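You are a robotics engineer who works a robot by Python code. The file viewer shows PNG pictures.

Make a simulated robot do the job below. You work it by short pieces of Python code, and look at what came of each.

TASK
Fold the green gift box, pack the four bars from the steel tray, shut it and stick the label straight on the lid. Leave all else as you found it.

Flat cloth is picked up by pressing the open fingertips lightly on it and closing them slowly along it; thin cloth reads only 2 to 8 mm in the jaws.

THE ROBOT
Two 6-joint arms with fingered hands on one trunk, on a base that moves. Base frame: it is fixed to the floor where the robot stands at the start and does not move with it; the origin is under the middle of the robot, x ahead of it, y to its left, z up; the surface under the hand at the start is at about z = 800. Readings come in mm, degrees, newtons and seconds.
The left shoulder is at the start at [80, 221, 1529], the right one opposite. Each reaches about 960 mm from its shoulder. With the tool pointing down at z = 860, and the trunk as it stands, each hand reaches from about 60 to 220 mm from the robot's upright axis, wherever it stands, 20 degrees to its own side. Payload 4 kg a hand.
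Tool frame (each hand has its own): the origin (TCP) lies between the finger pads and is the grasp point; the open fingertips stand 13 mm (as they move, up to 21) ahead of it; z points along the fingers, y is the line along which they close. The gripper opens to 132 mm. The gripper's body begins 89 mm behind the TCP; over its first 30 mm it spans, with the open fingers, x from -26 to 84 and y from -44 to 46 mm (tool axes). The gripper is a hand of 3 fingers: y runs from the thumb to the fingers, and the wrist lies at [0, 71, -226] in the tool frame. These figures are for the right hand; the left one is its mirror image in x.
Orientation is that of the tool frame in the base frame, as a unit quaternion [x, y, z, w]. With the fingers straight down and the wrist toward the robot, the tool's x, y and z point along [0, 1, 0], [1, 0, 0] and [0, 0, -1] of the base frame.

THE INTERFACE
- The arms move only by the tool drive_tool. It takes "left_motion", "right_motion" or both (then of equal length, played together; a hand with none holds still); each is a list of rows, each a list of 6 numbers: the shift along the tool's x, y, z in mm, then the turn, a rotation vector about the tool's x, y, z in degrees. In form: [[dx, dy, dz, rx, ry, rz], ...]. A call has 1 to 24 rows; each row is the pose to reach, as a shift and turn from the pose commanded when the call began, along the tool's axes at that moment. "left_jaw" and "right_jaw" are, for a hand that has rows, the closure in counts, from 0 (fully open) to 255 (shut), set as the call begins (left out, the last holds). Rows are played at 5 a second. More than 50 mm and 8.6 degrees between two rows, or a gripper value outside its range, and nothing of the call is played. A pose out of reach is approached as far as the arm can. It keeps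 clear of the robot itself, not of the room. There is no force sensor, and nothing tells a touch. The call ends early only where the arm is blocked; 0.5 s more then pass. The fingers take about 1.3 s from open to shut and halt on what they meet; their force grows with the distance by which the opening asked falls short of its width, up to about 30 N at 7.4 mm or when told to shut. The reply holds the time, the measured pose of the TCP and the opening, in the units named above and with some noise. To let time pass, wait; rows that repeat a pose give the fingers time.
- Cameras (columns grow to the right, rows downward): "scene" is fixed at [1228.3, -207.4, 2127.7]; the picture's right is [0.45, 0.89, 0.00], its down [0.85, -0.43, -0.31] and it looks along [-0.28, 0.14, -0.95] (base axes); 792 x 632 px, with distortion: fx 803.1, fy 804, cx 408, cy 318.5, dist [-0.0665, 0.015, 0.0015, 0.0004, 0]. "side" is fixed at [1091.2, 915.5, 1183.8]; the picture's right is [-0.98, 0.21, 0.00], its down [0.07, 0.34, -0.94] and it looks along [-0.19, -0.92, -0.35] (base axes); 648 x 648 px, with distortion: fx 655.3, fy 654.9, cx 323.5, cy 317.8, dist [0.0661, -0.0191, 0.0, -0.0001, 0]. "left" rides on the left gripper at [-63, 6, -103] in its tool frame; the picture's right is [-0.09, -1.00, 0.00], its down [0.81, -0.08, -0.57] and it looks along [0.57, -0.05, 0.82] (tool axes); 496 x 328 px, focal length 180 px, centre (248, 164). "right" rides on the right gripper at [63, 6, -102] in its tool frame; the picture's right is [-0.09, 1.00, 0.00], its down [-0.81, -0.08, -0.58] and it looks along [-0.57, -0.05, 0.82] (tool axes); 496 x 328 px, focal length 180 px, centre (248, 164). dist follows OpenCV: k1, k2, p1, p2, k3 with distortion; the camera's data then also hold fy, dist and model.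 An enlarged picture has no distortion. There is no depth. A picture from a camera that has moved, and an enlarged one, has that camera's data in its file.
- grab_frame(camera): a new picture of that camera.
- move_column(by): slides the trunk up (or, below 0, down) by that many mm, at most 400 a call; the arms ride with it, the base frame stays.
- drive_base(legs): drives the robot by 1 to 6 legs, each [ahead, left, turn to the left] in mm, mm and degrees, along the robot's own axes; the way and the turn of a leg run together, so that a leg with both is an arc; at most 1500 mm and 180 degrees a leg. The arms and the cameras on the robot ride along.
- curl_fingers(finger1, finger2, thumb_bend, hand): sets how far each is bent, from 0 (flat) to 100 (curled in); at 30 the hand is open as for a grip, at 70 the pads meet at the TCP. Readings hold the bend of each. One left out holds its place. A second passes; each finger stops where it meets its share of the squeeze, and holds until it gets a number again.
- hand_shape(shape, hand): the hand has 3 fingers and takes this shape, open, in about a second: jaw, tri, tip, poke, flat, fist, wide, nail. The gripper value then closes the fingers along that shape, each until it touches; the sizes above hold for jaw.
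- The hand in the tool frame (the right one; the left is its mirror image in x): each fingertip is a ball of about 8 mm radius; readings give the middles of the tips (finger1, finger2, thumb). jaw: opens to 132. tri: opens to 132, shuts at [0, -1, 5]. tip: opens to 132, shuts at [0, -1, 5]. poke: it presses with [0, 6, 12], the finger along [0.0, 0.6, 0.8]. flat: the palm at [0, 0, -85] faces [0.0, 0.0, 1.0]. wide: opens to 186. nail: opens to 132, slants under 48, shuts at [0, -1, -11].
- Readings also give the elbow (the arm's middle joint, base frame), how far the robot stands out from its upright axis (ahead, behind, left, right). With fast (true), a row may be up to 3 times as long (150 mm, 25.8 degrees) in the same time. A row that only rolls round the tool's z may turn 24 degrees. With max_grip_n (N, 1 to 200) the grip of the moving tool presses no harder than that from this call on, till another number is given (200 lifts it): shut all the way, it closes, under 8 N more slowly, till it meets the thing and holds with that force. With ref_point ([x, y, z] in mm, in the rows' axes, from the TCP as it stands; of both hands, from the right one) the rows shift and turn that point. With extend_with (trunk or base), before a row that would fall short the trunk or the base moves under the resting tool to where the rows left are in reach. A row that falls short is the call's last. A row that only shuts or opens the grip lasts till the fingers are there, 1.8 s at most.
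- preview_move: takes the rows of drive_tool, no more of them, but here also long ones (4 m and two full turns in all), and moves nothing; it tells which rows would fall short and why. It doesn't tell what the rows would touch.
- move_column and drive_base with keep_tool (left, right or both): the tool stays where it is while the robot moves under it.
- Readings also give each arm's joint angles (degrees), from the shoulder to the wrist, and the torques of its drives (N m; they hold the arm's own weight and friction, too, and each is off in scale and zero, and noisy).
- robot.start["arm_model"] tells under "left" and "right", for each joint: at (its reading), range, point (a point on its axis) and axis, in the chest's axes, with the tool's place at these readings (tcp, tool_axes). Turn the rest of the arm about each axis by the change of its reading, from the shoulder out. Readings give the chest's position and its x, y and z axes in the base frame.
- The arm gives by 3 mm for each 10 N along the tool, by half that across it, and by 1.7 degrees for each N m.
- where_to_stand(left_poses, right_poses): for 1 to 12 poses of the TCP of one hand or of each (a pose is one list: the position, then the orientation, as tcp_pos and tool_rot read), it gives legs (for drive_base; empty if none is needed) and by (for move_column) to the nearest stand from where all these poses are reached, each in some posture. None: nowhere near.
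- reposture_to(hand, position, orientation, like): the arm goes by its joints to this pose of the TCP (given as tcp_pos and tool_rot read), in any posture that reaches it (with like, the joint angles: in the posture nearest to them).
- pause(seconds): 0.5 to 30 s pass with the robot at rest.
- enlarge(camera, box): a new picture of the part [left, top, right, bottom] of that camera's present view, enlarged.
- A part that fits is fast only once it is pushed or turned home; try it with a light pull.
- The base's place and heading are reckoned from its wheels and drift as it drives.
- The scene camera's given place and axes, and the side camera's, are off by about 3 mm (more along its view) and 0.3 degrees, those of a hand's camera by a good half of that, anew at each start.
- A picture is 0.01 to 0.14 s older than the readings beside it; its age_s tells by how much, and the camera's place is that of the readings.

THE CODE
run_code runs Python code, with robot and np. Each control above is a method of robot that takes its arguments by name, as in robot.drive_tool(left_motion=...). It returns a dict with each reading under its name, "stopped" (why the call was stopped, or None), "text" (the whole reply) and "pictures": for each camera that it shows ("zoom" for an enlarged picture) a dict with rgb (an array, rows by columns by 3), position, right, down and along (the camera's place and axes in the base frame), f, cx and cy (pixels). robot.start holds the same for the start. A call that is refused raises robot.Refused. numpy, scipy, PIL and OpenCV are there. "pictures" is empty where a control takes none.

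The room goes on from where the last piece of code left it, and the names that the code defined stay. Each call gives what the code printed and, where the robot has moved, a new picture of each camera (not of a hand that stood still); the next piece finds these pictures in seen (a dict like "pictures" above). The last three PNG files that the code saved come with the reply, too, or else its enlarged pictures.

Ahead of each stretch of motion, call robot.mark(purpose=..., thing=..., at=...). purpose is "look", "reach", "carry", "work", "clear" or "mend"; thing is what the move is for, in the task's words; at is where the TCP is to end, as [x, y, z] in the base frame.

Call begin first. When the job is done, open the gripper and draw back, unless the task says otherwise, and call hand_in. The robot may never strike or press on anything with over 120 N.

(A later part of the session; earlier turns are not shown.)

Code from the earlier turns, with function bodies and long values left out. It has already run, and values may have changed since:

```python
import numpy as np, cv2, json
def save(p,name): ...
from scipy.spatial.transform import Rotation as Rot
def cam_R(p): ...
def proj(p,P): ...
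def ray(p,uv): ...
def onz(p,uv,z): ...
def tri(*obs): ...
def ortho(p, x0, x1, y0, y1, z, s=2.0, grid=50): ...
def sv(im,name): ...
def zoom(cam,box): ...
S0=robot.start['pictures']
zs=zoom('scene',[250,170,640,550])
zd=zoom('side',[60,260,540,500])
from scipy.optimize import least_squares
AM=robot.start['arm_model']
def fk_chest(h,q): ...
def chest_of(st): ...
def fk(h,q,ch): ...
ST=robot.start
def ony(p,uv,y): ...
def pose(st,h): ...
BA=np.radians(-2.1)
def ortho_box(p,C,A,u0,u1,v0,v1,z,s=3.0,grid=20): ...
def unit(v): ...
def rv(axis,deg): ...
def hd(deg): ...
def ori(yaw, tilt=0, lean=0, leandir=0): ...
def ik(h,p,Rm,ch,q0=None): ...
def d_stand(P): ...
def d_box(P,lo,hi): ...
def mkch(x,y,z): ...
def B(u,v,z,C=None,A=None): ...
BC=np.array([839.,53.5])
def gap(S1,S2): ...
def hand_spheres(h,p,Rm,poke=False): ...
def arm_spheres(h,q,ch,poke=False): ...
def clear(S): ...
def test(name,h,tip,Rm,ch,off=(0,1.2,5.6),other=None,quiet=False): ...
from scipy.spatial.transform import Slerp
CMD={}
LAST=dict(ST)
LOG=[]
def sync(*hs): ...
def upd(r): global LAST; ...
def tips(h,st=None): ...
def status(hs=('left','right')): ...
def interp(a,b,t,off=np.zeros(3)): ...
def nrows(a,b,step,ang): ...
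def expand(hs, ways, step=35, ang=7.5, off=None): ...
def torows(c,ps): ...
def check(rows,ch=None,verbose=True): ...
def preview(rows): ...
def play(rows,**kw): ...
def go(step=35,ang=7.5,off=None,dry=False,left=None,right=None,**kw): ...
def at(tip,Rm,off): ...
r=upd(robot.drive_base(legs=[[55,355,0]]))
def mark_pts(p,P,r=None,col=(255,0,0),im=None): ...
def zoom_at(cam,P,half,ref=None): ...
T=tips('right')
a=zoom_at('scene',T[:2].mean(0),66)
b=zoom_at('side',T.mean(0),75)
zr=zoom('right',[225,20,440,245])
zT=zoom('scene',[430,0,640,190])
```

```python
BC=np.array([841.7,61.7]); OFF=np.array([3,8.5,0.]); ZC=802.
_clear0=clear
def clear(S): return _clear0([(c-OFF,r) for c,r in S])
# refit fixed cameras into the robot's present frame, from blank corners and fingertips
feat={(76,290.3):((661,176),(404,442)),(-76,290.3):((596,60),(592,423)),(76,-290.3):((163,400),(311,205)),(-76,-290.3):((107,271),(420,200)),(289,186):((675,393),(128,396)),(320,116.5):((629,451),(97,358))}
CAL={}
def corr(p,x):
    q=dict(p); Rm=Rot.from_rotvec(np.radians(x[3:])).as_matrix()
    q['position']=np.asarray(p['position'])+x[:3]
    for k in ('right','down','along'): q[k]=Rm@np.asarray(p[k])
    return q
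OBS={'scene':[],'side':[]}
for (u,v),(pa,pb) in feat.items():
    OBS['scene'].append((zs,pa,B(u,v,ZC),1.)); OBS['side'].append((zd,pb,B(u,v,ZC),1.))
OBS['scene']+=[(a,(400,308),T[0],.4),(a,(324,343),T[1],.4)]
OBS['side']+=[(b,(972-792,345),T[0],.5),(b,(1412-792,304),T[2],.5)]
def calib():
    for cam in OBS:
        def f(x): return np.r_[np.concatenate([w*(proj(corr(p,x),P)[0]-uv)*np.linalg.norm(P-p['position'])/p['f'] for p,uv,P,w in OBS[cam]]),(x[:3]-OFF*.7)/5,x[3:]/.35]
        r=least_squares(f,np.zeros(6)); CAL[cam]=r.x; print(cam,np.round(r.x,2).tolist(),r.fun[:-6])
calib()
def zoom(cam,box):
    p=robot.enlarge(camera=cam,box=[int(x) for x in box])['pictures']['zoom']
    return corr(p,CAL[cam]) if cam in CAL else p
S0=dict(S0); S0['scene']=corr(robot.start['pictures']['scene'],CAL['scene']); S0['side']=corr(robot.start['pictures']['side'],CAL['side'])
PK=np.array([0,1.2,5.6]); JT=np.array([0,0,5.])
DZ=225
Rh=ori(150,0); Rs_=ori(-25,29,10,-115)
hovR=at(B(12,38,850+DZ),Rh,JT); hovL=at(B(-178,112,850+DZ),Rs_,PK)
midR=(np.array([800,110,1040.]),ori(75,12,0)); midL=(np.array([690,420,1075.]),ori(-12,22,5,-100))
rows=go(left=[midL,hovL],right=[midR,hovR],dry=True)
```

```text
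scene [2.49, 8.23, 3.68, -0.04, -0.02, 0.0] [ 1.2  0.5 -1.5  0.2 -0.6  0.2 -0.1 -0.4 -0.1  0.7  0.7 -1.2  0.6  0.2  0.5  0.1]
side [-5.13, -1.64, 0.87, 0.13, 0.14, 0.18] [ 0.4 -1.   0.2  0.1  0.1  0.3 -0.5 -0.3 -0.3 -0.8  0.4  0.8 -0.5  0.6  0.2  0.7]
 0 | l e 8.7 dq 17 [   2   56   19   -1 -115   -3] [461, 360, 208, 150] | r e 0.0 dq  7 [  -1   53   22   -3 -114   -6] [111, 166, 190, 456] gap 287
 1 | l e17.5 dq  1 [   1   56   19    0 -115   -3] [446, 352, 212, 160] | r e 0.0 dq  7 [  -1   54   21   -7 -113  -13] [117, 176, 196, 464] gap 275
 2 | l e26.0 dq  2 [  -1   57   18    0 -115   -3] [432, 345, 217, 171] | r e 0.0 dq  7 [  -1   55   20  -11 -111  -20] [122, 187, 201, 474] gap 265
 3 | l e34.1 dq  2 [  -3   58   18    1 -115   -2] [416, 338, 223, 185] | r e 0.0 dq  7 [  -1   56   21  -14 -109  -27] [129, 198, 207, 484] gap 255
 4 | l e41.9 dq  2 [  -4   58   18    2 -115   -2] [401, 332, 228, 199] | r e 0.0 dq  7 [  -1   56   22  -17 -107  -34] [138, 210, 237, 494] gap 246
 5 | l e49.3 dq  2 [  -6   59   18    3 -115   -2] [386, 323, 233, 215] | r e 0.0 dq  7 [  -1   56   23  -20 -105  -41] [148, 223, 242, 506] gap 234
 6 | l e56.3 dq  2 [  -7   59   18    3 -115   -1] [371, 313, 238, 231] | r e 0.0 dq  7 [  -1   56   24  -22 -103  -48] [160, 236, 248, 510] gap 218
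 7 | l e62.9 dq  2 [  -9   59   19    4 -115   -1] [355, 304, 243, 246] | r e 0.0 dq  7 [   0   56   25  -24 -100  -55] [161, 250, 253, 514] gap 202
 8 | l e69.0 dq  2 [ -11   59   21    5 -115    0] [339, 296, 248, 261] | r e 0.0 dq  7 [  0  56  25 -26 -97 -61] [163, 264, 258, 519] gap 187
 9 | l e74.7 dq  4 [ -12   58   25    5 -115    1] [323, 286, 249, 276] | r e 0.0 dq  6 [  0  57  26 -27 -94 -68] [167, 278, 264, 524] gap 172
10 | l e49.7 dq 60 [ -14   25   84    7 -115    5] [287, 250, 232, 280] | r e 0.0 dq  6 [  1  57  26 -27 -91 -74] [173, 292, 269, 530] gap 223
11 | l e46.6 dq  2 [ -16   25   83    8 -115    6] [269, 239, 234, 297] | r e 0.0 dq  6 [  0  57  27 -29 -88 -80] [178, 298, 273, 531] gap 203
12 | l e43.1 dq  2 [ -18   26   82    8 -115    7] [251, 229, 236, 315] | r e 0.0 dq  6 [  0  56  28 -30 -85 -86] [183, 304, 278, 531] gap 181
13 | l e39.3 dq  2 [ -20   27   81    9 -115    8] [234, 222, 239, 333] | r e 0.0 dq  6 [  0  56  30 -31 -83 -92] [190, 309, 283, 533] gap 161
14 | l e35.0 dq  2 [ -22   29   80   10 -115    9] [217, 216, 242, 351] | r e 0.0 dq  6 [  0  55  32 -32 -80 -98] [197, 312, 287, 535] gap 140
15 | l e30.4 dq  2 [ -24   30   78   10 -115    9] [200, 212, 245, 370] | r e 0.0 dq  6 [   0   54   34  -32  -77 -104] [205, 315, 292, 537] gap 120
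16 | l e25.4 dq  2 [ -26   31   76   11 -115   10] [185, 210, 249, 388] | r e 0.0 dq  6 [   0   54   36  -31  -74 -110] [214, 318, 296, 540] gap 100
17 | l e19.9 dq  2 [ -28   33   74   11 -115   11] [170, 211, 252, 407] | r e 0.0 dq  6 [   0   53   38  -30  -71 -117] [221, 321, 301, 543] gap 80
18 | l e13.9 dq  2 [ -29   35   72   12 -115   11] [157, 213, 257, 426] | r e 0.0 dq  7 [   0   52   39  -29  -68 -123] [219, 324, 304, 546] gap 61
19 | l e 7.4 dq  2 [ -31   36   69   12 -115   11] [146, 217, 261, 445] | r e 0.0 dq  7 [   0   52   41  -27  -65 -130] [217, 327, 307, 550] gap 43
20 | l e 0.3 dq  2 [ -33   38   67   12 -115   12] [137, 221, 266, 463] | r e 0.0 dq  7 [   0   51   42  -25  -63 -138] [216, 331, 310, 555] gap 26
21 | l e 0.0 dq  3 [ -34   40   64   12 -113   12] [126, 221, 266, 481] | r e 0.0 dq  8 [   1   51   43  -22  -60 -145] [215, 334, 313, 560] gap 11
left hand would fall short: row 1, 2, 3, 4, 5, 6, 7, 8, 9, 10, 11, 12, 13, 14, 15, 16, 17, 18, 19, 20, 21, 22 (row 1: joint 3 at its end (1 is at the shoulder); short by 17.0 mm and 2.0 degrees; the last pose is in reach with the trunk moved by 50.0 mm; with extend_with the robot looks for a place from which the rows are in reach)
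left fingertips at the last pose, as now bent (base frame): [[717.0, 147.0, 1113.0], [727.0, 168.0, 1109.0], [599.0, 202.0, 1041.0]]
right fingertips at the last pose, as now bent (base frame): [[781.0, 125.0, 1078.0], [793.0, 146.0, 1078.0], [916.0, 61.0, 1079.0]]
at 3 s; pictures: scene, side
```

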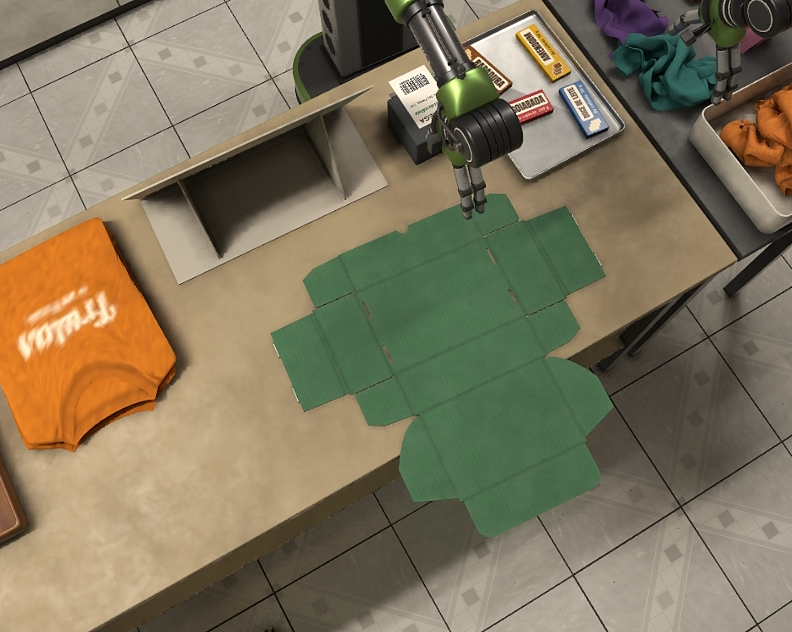

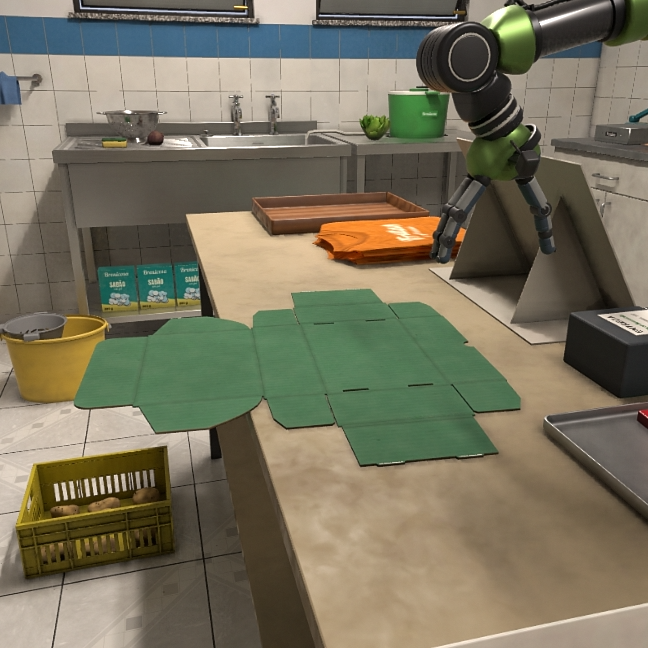

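```python
Rs_=ori(-25,32,10,-115); hovL=at(B(-178,114,850+DZ),Rs_,PK)
qL,e=ik('left',*hovL,chest_of(LAST),[-34,40,0,64,12,-110,12]); print(qL,e)
robot.mark(purpose='reach',thing='green gift box',at=list(B(12,38,815)))
go(right=[midR,hovR],right_jaw=255)
robot.mark(purpose='reach',thing='front wall of the green gift box',at=list(B(-172,114,815)))
upd(robot.hand_shape(shape='poke',hand='left'))
r=upd(robot.reposture_to(hand='left',position=hovL[0].tolist(),orientation=Rot.from_matrix(hovL[1]).as_quat().tolist(),like=qL.tolist()))
CMD['left']=hovL; status(); print(LAST['left_fingertips'],LAST['right_fingertips'])
```

```text
[ -34.3   37.2    0.    68.3   11.8 -111.6   12.1] 5.711072708645014e-12
l tcp [ 663.5  183.6 1080.1] off [-1.2 -0.9  1. ] [ 0.1 -0.   0.2] w 0.0 q [ -34   37   69   12 -112   12] {'stand': 122, 'disp': 216, 'table': 262, 'basket': 479}
   tips [[660.5, 176.4, 1107.1], [670.9, 197.0, 1102.5], [679.6, 180.8, 1104.7]] bend [74.0, 74.0, 76.0] tq [-0.09, 12.17, -4.35, 5.22, 0.22, 0.12, -0.26]
r tcp [ 850.3   96.7 1084.1] off [-4.8 -2.5  4.1] [-0.1 -0.2 -0.3] w 0.0 q [   0   49   47  -22  -62 -145] {'stand': 210, 'disp': 334, 'table': 316, 'basket': 563}
   tips [[843.8, 86.9, 1081.8], [855.7, 107.9, 1082.8], [847.8, 98.2, 1084.2]] bend [73.0, 73.0, 74.0] tq [0.45, 32.7, 1.7, 4.66, -0.43, 0.64, 0.05]
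chest [55.8, 353.9, 1529.5] t 13.6 gap 18
[[-12.3, 13.6, -21.3], [11.2, 14.0, -20.4], [-0.1, 26.6, -12.8]] [[11.8, 0.7, 2.3], [-12.4, 1.0, 1.3], [-0.1, 2.9, -0.1]]
at 14 s; pictures: scene, right, left, side
```

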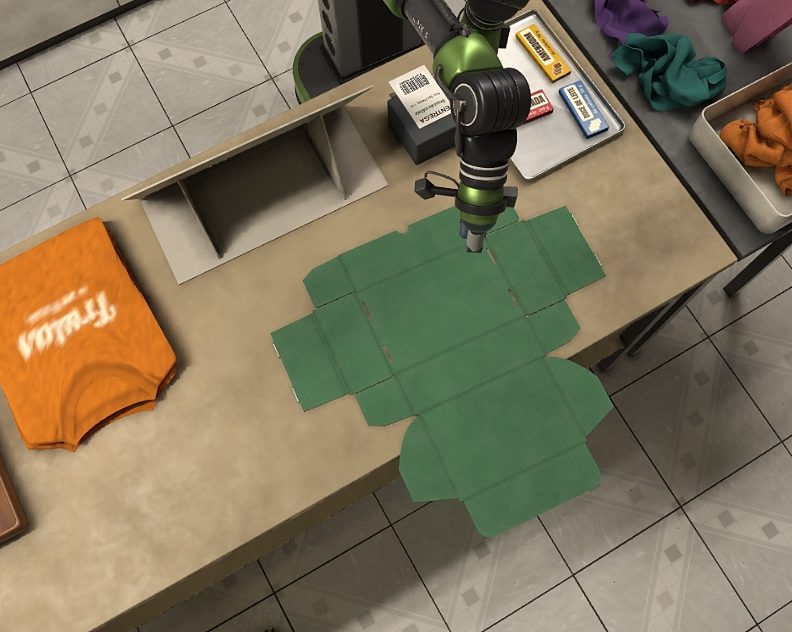

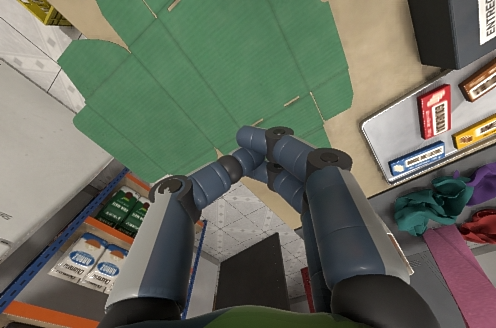

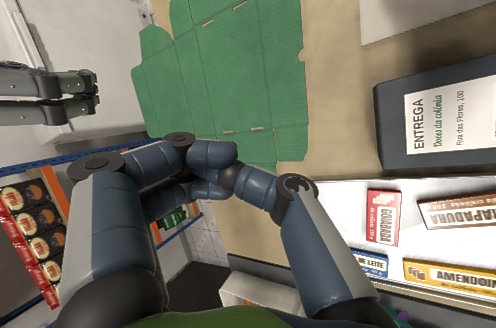

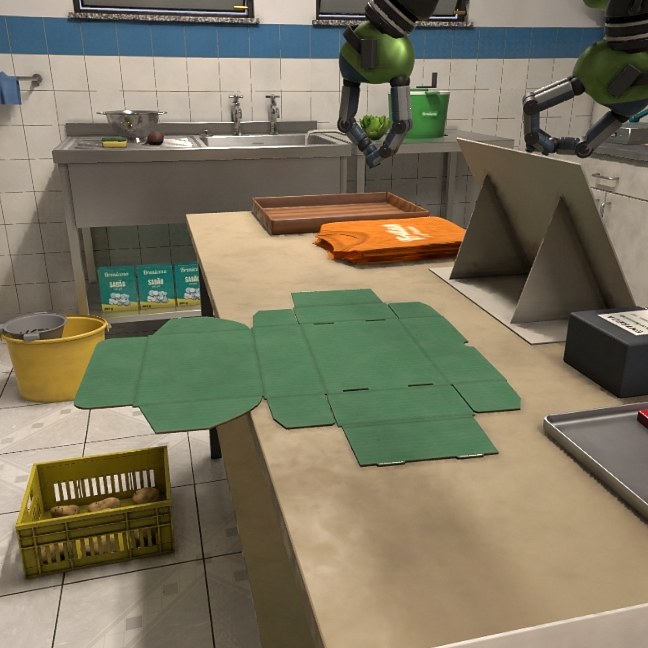

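```python
TL=tips('left'); TR=tips('right')
a=zoom_at('side',TL.mean(0)+[0,0,15],60); b=zoom_at('side',TR.mean(0)+[0,0,30],54)
sv(np.hstack([mark_pts(a,TL,8),mark_pts(b,TR,8)]),'a.png')
save(zoom('left',[60,110,340,295]),'b.png')
print(LAST['chest axes'],LAST['robot x, y, heading'])
for r in LOG: print(r['right_tcp_pos'],r['chest position'])
```

```text
[[1.0, 0.0038, -0.0036], [-0.0038, 1.0, 0.0009], [0.0036, -0.0009, 1.0]] [49.9, 358.2, 0.1]
[850.6, 98.2, 1083.6] [56.3, 356.2, 1528.7]
at 14 s; pictures: a.png, b.png
```

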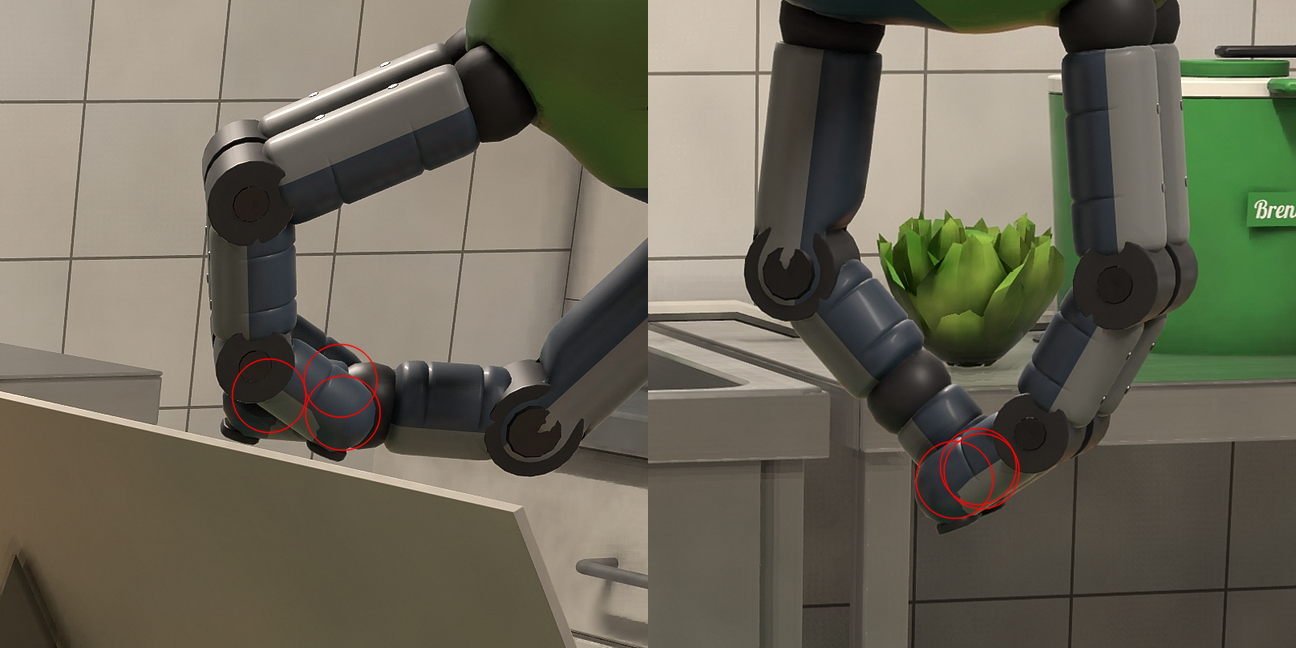

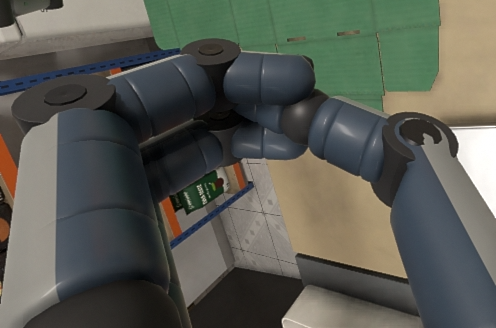

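```python
upd(robot.curl_fingers(finger1=70,finger2=70,thumb_bend=41,hand='right')); print(LAST['right_bend'],LAST['right_fingertips'])
upd(robot.curl_fingers(thumb_bend=56,hand='left')); print(LAST['left_bend'],LAST['left_fingertips'])
upd(robot.curl_fingers(finger1=100,finger2=100,hand='left')); print(LAST['left_bend'],LAST['left_fingertips'],LAST['left_shape'])
TL=tips('left'); TR=tips('right')
a=zoom_at('side',TL.mean(0)+[0,0,15],60); b=zoom_at('side',TR.mean(0)+[0,0,30],54)
sv(np.hstack([mark_pts(a,TL,8),mark_pts(b,TR,8)]),'a.png')
status()
```

```text
[70.0, 70.0, 41.0] [[11.7, 8.6, 5.2], [-12.2, 8.2, 5.4], [0.5, -57.5, 4.6]]
[77.0, 77.0, 90.0] [[-12.5, 10.8, -24.5], [11.6, 11.1, -24.0], [-0.1, 22.8, -16.3]]
[83.0, 83.0, 94.0] [[-11.6, -9.0, -17.6], [12.1, -9.5, -18.2], [-0.6, 3.3, -8.1]] fingers
l tcp [ 665.6  184.2 1079.5] off [ 0.9 -0.3  0.4] [ 0.1 -0.   0.2] w 3.9 q [ -34   37   69   12 -112   12] {'stand': 123, 'disp': 217, 'table': 262, 'basket': 478}
   tips [[646.1, 182.5, 1091.5], [655.3, 204.1, 1087.7], [664.6, 185.6, 1088.1]] bend [83.0, 83.0, 94.0] tq [0.11, 12.6, -3.62, 5.09, 0.36, 0.23, -0.23]
r tcp [ 852.3   97.8 1083.5] off [-2.8 -1.4  3.5] [-0.1 -0.2 -0.2] w 50.4 q [   0   49   47  -22  -62 -145] {'stand': 210, 'disp': 334, 'table': 316, 'basket': 563}
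   tips [[839.0, 92.0, 1078.3], [851.4, 112.5, 1078.1], [901.8, 68.5, 1079.2]] bend [70.0, 70.0, 41.0] tq [0.45, 32.78, 1.61, 4.84, -0.41, 0.63, 0.06]
chest [55.8, 353.8, 1529.5] t 17.6 gap 19
at 18 s; pictures: scene, right, left, side, a.png
```

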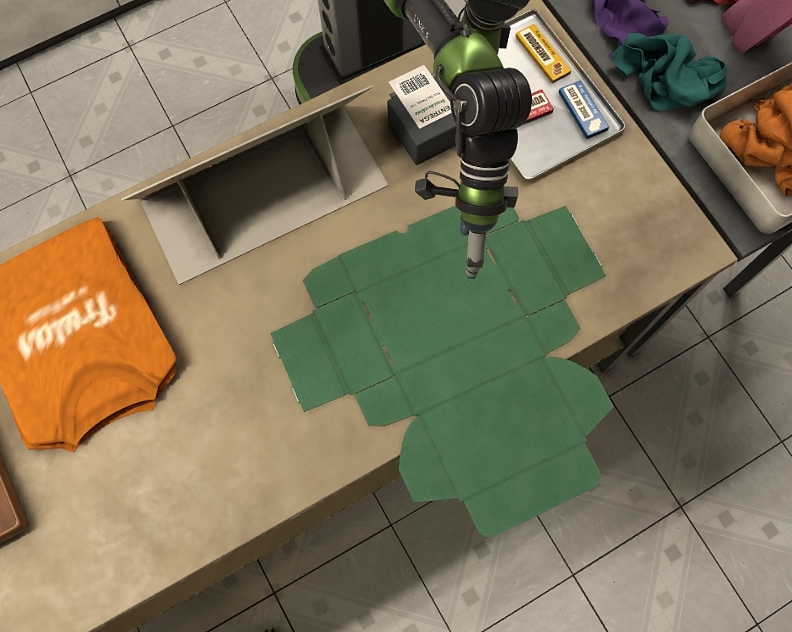

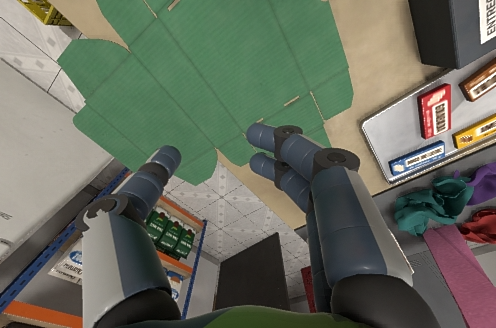

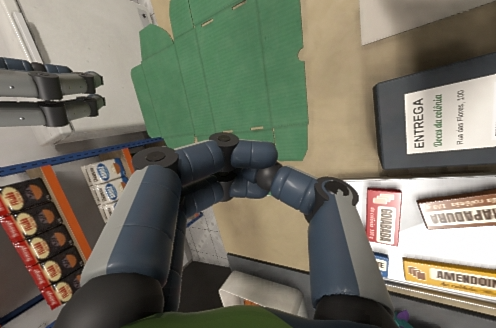

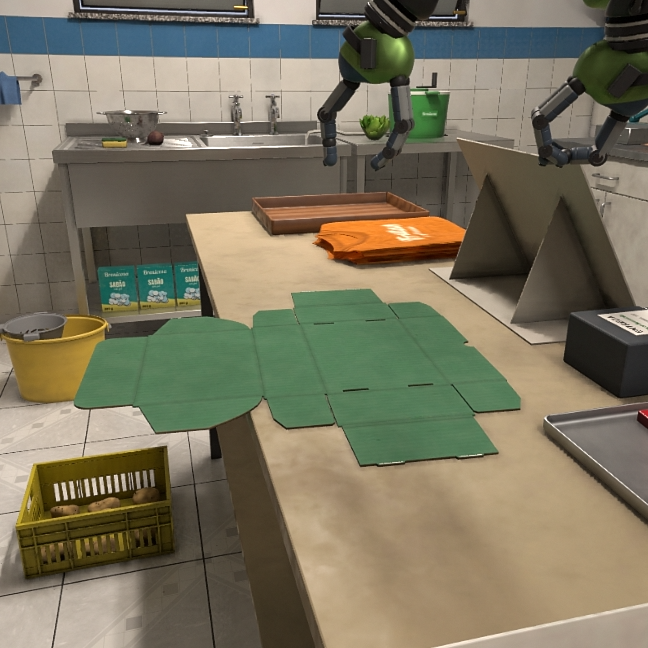

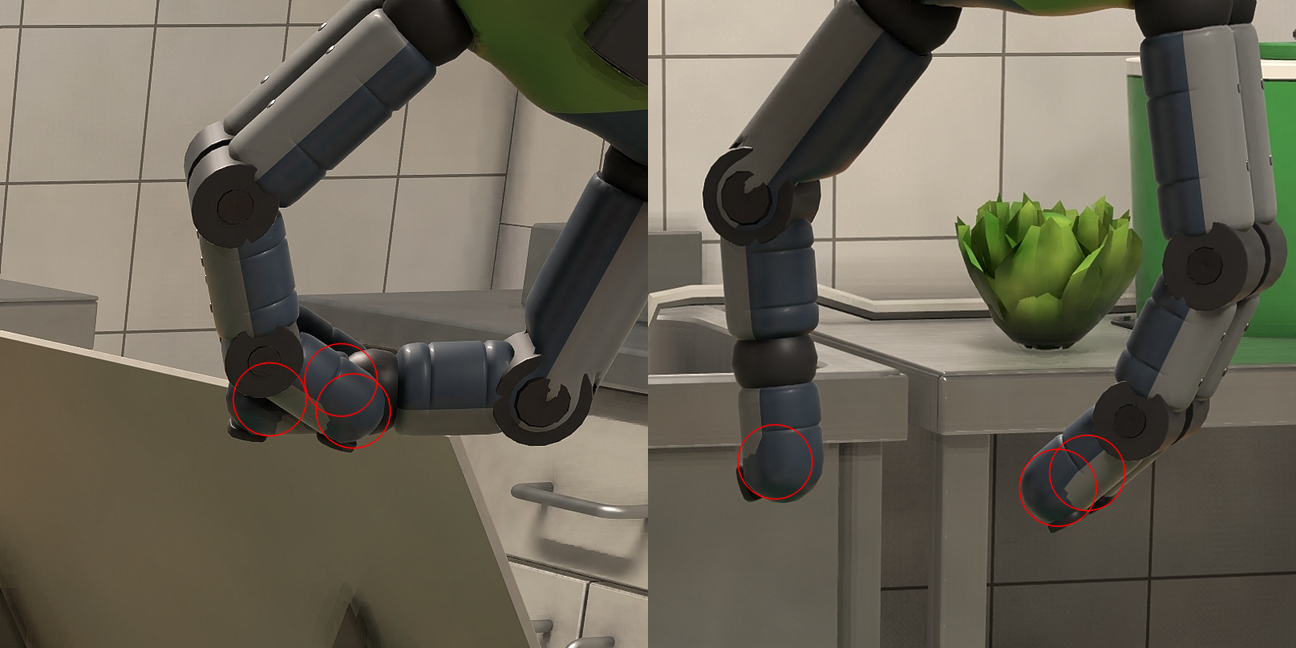

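```python
robot.mark(purpose='mend',thing='left thumb caught between its fingers',at=list(LAST['left_tcp_pos']))
upd(robot.hand_shape(shape='jaw',hand='left')); print(LAST['left_bend'],LAST['left_fingertips'],LAST['left_shape'])
status(['left'])
```

```text
[37.0, 37.0, 30.0] [[-12.0, 61.2, 8.6], [12.7, 61.4, 8.8], [0.0, -67.7, 6.9]] jaw
l tcp [ 665.6  184.2 1079.6] off [ 0.9 -0.3  0.5] [ 0.1 -0.   0.2] w 130.4 q [ -34   37   69   12 -112   12] {'stand': 123, 'disp': 217, 'table': 262, 'basket': 478}
   tips [[713.7, 153.7, 1106.4], [724.2, 175.7, 1102.1], [613.8, 200.2, 1038.5]] bend [37.0, 37.0, 30.0] tq [0.22, 12.99, -3.62, 5.12, 0.45, 0.26, -0.33]
chest [55.8, 353.8, 1529.5] t 18.5 gap
at 18 s; pictures: scene, left, side
```

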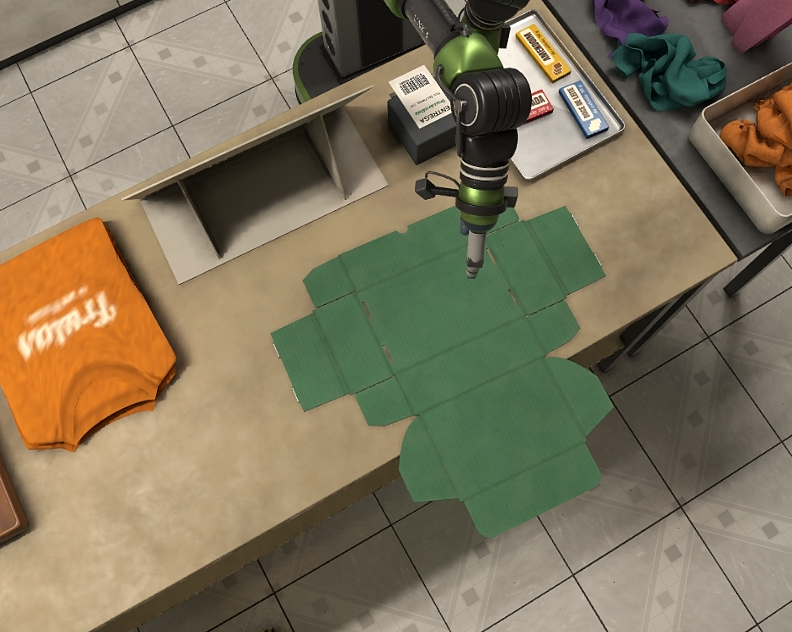

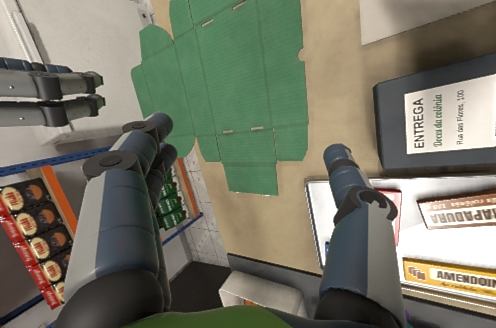

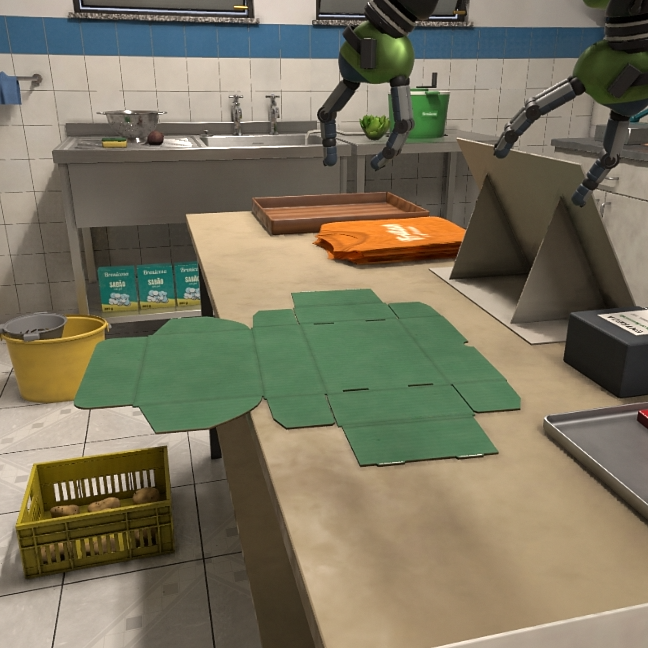

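```python
robot.mark(purpose='reach',thing='front wall of the green gift box',at=list(B(-172,114,830)))
upd(robot.curl_fingers(finger1=90,finger2=90,thumb_bend=60,hand='left')); print(LAST['left_bend'],LAST['left_fingertips'],LAST['left_shape'])
TL=tips('left'); print(TL)
if TL[:,2].min()>1055:
    upd(robot.move_column(by=-222)); sync(); status()
TL=tips('left'); TR=tips('right')
a=zoom_at('side',TL[2]+[0,0,25],60); b=zoom_at('side',TR.mean(0)+[0,0,20],60)
sv(np.hstack([mark_pts(a,TL,8),mark_pts(b,TR,8)]),'a.png')
```

```text
[78.0, 78.0, 60.0] [[-11.1, -6.6, -4.6], [11.5, -6.7, -3.9], [-0.5, -25.3, 3.5]] fingers
[[ 653.7  177.7 1081.8]
 [ 663.3  197.7 1077.3]
 [ 646.4  189.4 1063.5]]
l tcp [664.8 184.9 857.8] off [0. 0. 0.] [0. 0. 0.] w 17.6 q [ -34   37   69   12 -112   12] {'stand': 94, 'disp': 12, 'table': 40, 'basket': 386}
   tips [[633.5, 188.4, 871.6], [644.3, 210.3, 868.1], [645.6, 190.1, 841.8]] bend [90.0, 90.0, 60.0] tq [-0.94, 11.66, -3.28, 4.87, 0.34, 0.21, -0.26]
r tcp [850.9  98.2 863.2] off [0. 0. 0.] [0. 0. 0.] w 50.4 q [   0   50   47  -22  -62 -145] {'stand': 15, 'disp': 162, 'table': 95, 'basket': 484}
   tips [[837.6, 92.5, 858.0], [850.0, 112.9, 857.8], [900.2, 68.7, 858.8]] bend [70.0, 70.0, 41.0] tq [0.4, 31.87, 1.52, 4.68, -0.48, 0.77, 0.11]
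chest [54.2, 354.3, 1307.7] t 23.3 gap 19
at 23 s; pictures: scene, right, left, side, a.png
```

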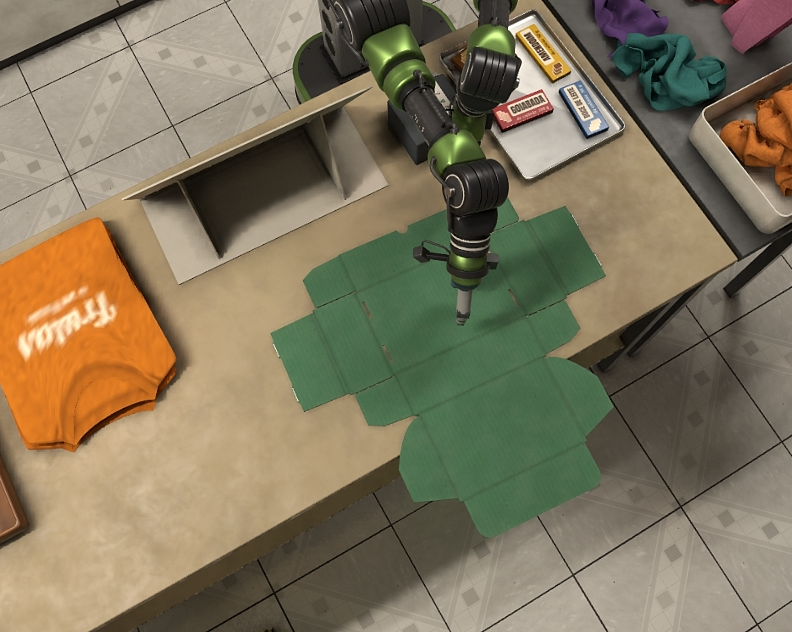

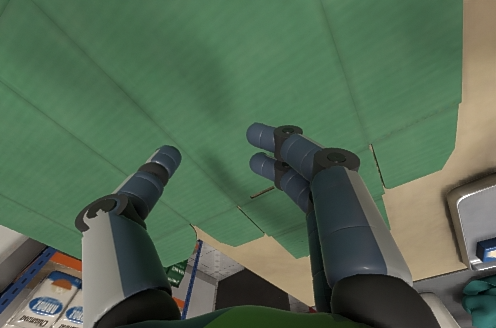

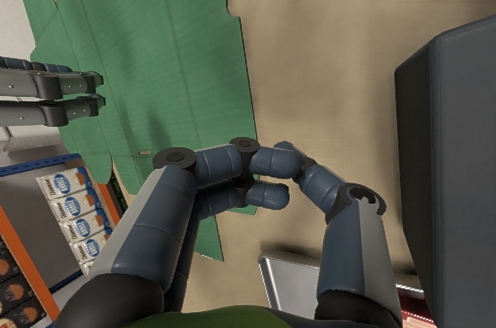

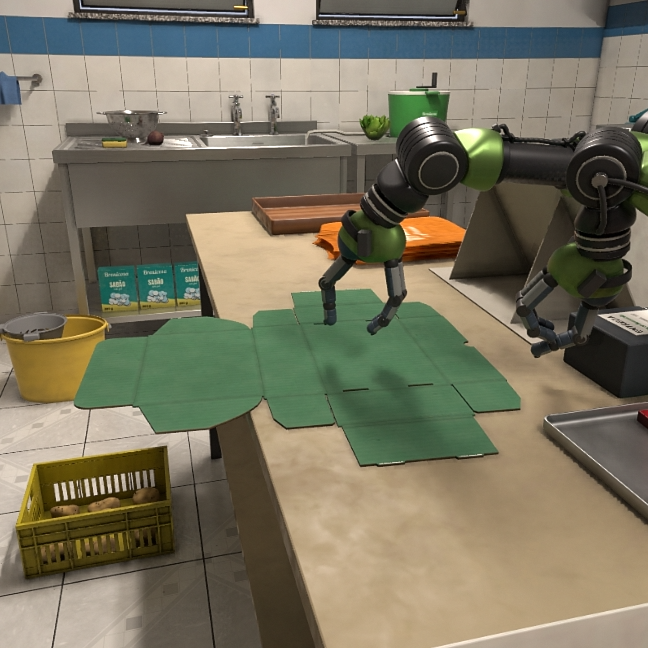

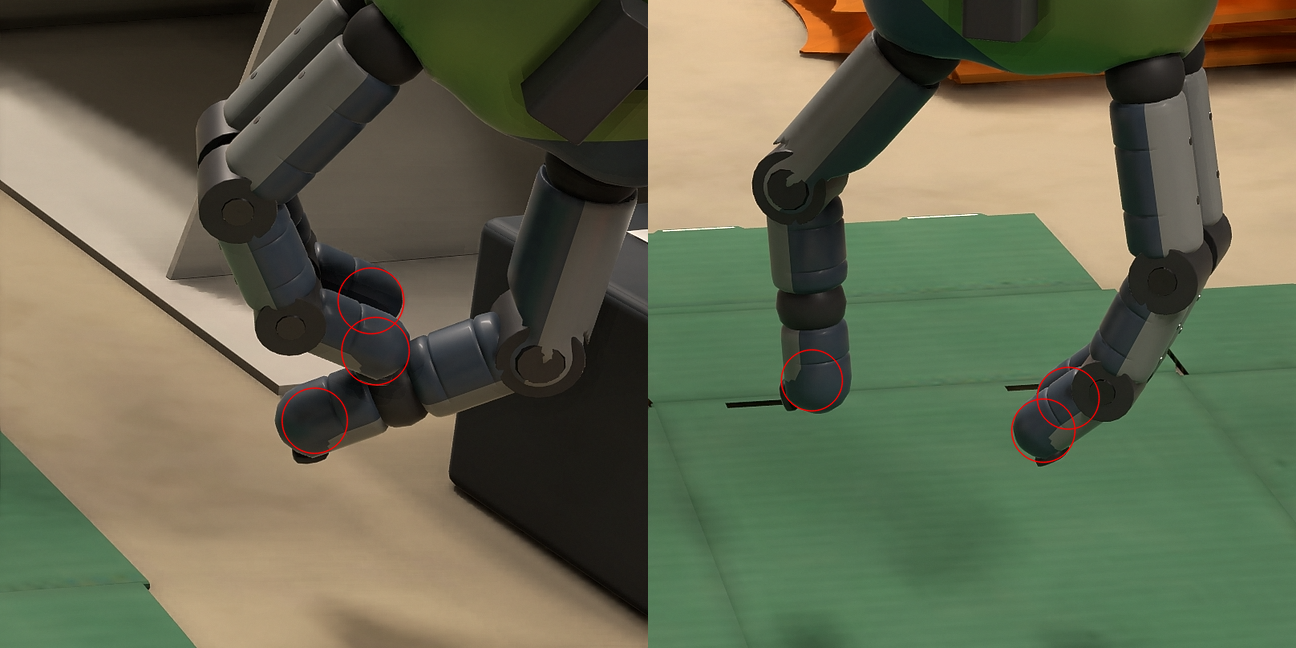

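```python
def hand_spheres(h,p,Rm,poke=False):
    sx=1 if h=='right' else -1
    L=[((0,12,-115),34),((0,-20,-115),34),((0,-33,-146),22),((0,15,-155),33),((0,45,-195),36),((sx*65,6,-105),21),((0,38,-50),22)]
    return [(p+Rm@np.array(c,float),r) for c,r in L]
TH_L=np.array([-0.3,-25.3,3.5]); TH_R=np.array([0.3,-57.5,4.6])
robot.mark(purpose='reach',thing='base of the green gift box',at=list(B(10,40,812)))
upd(robot.curl_fingers(finger1=79,finger2=79,hand='right'))
Rh=ori(150,-3); Rs_=ori(-25,30,8,-115)
wR=[at(B(57,13,818),Rh,TH_R),at(B(57,13,806.5),Rh,TH_R)]
wL=[at(B(-176,114,818),Rs_,TH_L),at(B(-174,114,808.5),Rs_,TH_L)]
rows=expand(['left','right'],{'left':wL,'right':wR},[20,4]); check(rows)
play(rows); status()
TL=tips('left'); TR=tips('right')
a=zoom_at('side',TL[2]+[10,0,10],54); b=zoom_at('side',TR[2]+[-15,0,20],54)
sv(np.hstack([mark_pts(a,TL[2],8),mark_pts(b,TR[2],8)]),'a.png')
save(zoom('scene',[310,40,490,184]),'b.png')
```

```text
0 | l e 0.0 dq  5 [ -34   39   64   11 -110   11] [101, 36, 64, 385] | r e 0.0 dq  2 [   0   49   45  -23  -59 -144] [15, 160, 75, 475] gap 11
 1 | l e 0.0 dq  5 [ -34   41   59   10 -108   11] [106, 34, 56, 385] | r e 0.0 dq  2 [   0   48   44  -24  -57 -142] [15, 156, 60, 467] gap 2
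 2 | l e 0.0 dq  6 [ -34   44   53   10 -105   10] [106, 33, 48, 386] | r e 0.0 dq  3 [  -1   48   42  -26  -54 -141] [17, 152, 45, 459] gap -7
 3 | l e 0.0 dq  1 [ -34   44   52   10 -105   10] [106, 32, 45, 385] | r e 0.0 dq  1 [  -1   48   41  -26  -53 -140] [17, 153, 41, 458] gap -7
 4 | l e 0.0 dq  1 [ -34   44   52   10 -104   10] [107, 30, 41, 385] | r e 0.0 dq  1 [  -1   48   40  -26  -53 -140] [16, 154, 37, 457] gap -8
 5 | l e 0.0 dq  1 [ -34   44   51   10 -104    9] [107, 28, 38, 384] | r e 0.0 dq  1 [  -1   48   39  -26  -52 -140] [16, 155, 34, 456] gap -8
l tcp [690.2 176.  826.1] off [-1.1  0.3  2.1] [-0.4 -0.1 -0.1] w 16.5 q [ -34   44   52   10 -103    9] {'stand': 106, 'disp': 26, 'table': 39, 'basket': 385}
   tips [[659.2, 179.2, 840.5], [670.2, 201.2, 837.7], [671.5, 182.2, 811.3]] bend [90.0, 90.0, 60.0] tq [-0.17, 13.08, -4.4, 3.76, 0.34, 0.21, -0.34]
r tcp [850.5 102.2 811.4] off [1.1 0.5 3.3] [-0.3 -0.8  0.2] w 37.7 q [  -1   47   41  -26  -52 -140] {'stand': 18, 'disp': 150, 'table': 35, 'basket': 455}
   tips [[849.9, 88.7, 818.4], [862.1, 109.1, 819.1], [900.3, 73.1, 810.6]] bend [79.0, 79.0, 41.0] tq [-1.04, 24.3, 1.78, 2.22, 0.47, 0.36, 0.19]
chest [51.8, 354.8, 1307.7] t 26.0 gap -8
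at 26 s; pictures: scene, right, left, side, a.png, b.png
```

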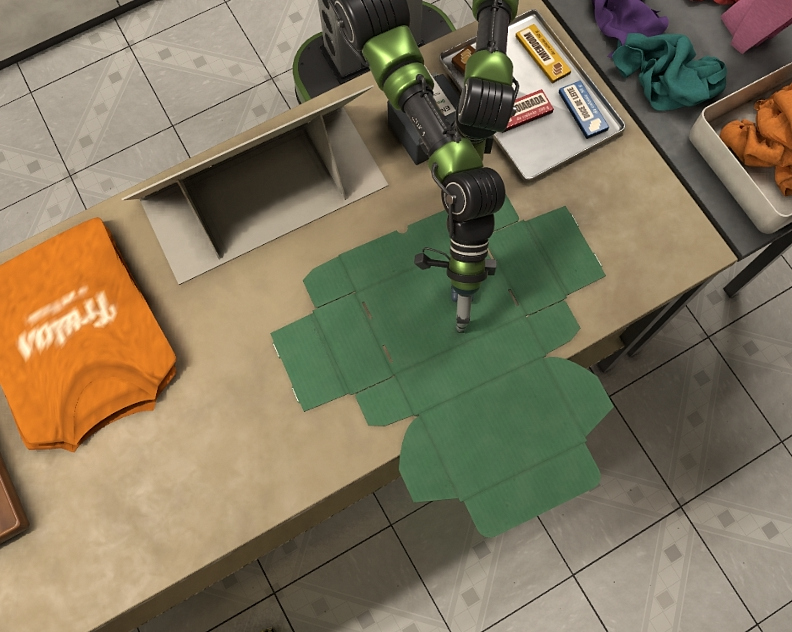

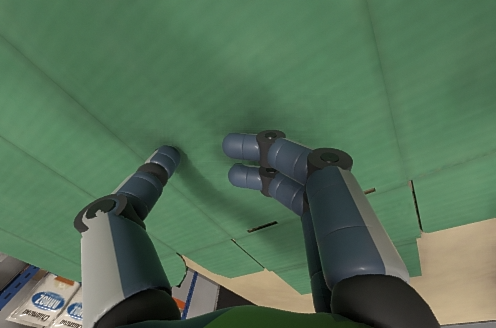

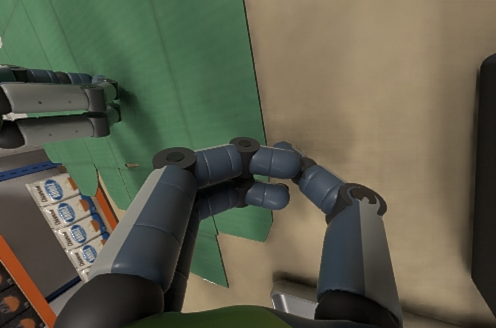

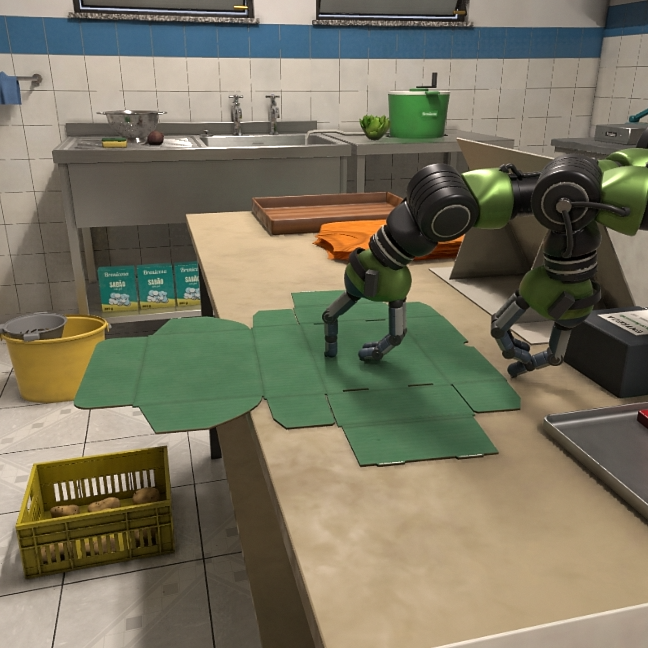

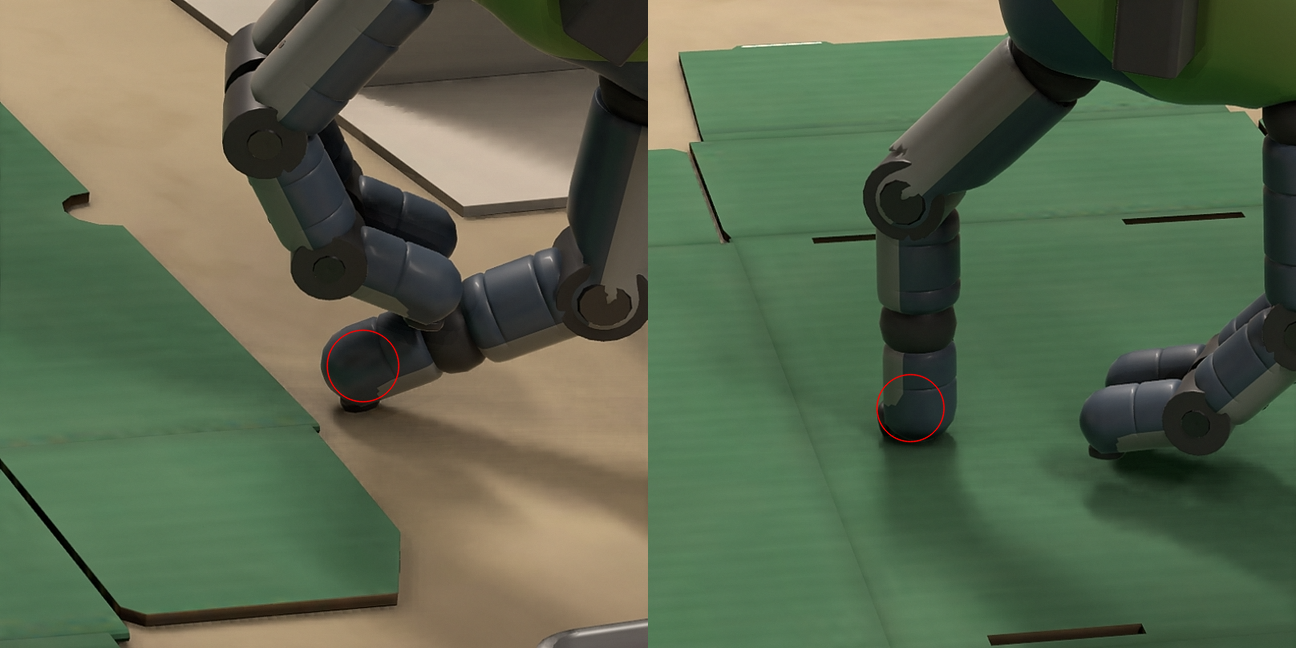

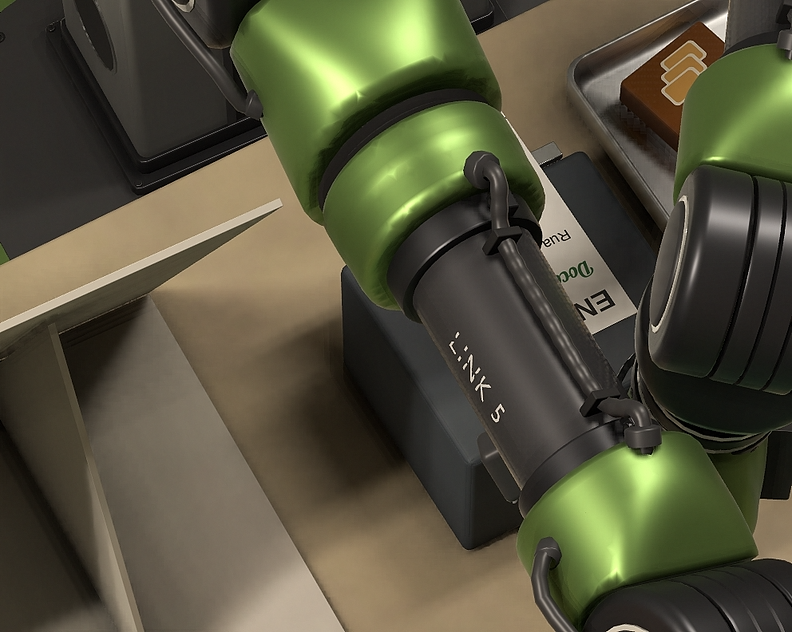

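```python
def uvz(P,C=None,A=None):
    C=BC if C is None else C; A=BA if A is None else A; d=np.asarray(P)[...,:2]-C
    return np.stack([d@[np.cos(A),np.sin(A)],d@[-np.sin(A),np.cos(A)],np.asarray(P)[...,2]],-1)
def cs(d): return np.cos(np.radians(d)),np.sin(np.radians(d))
def front_pose(th,r=75.5,v=114):
    c,s=cs(th); lean=np.interp(th,[0,45,90,120],[8,19,27,30]); tilt=np.interp(th,[0,45,120],[30,33,33])
    return at(B(-81-r*c-4.5,v,809.5+r*s),ori(-25,tilt,lean,-115),TH_L)
robot.mark(purpose='work',thing='front wall of the green gift box',at=list(front_pose(120)[0]))
w=[at(B(-167,114,809.3),Rs_,TH_L),front_pose(0)]+[front_pose(t) for t in (3,7,12,18,25)]
rows=expand(['left'],{'left':w},[4,2]+[12]*5); check(rows)
play(rows); status(); print(uvz(tips('left')[2]))
TL=tips('left')
a=zoom_at('side',TL[2]+[25,0,-5],70)
save(a,'a.png')
```

```text
0 | l e 0.0 dq  3 [ -34   45   48   10 -103    9] [109, 31, 39, 385] gap -12
 1 | l e 0.0 dq  1 [ -33   46   47   10 -102    9] [111, 34, 54, 385] gap -13
 2 | l e 0.0 dq  1 [ -33   46   46   10 -102    9] [112, 35, 54, 385] gap -13
 3 | l e 0.0 dq  1 [ -33   47   46    9 -101    8] [113, 37, 54, 385] gap -14
 4 | l e 0.0 dq  1 [ -33   47   45    9 -101    8] [114, 38, 54, 385] gap -14
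 5 | l e 0.0 dq  1 [ -33   47   44    9 -101    8] [115, 39, 54, 385] gap -14
 6 | l e 0.0 dq  1 [ -33   47   46   10 -101    8] [117, 42, 58, 383] gap -11
 7 | l e 0.0 dq  1 [ -32   47   47   11 -102    8] [121, 45, 62, 381] gap -6
 8 | l e 0.0 dq  2 [ -32   46   49   12 -103    8] [127, 50, 68, 378] gap 0
 9 | l e 0.0 dq  1 [ -31   46   50   14 -104    8] [128, 56, 75, 375] gap 8
10 | l e 0.0 dq  2 [ -31   46   51   15 -104    7] [129, 64, 82, 372] gap 17
l tcp [711.  176.6 854. ] off [-0.7 -0.2 -3.1] [ 0.   0.2 -0.3] w 17.3 q [ -31   46   52   15 -104    7] {'stand': 129, 'disp': 61, 'table': 79, 'basket': 370}
   tips [[680.3, 181.3, 868.8], [691.2, 202.8, 863.4], [690.6, 181.3, 837.5]] bend [90.0, 90.0, 60.0] tq [-0.89, 13.93, -3.5, 5.24, 0.38, 0.28, -0.28]
r tcp [851.1 101.9 810.7] off [1.7 0.2 2.6] [-0.1 -0.8  0.2] w 37.5 q [  -1   47   41  -26  -52 -140] {'stand': 18, 'disp': 150, 'table': 35, 'basket': 455}
   tips [[850.4, 88.4, 817.6], [862.7, 108.8, 818.4], [900.4, 74.1, 810.9]] bend [79.0, 79.0, 44.0] tq [-0.59, 25.13, 1.65, 2.54, 0.43, 0.03, 0.13]
chest [54.1, 355.0, 1308.0] t 29.3 gap 16
[-155.4  114.   837.5]
at 29 s; pictures: scene, left, side, a.png
```

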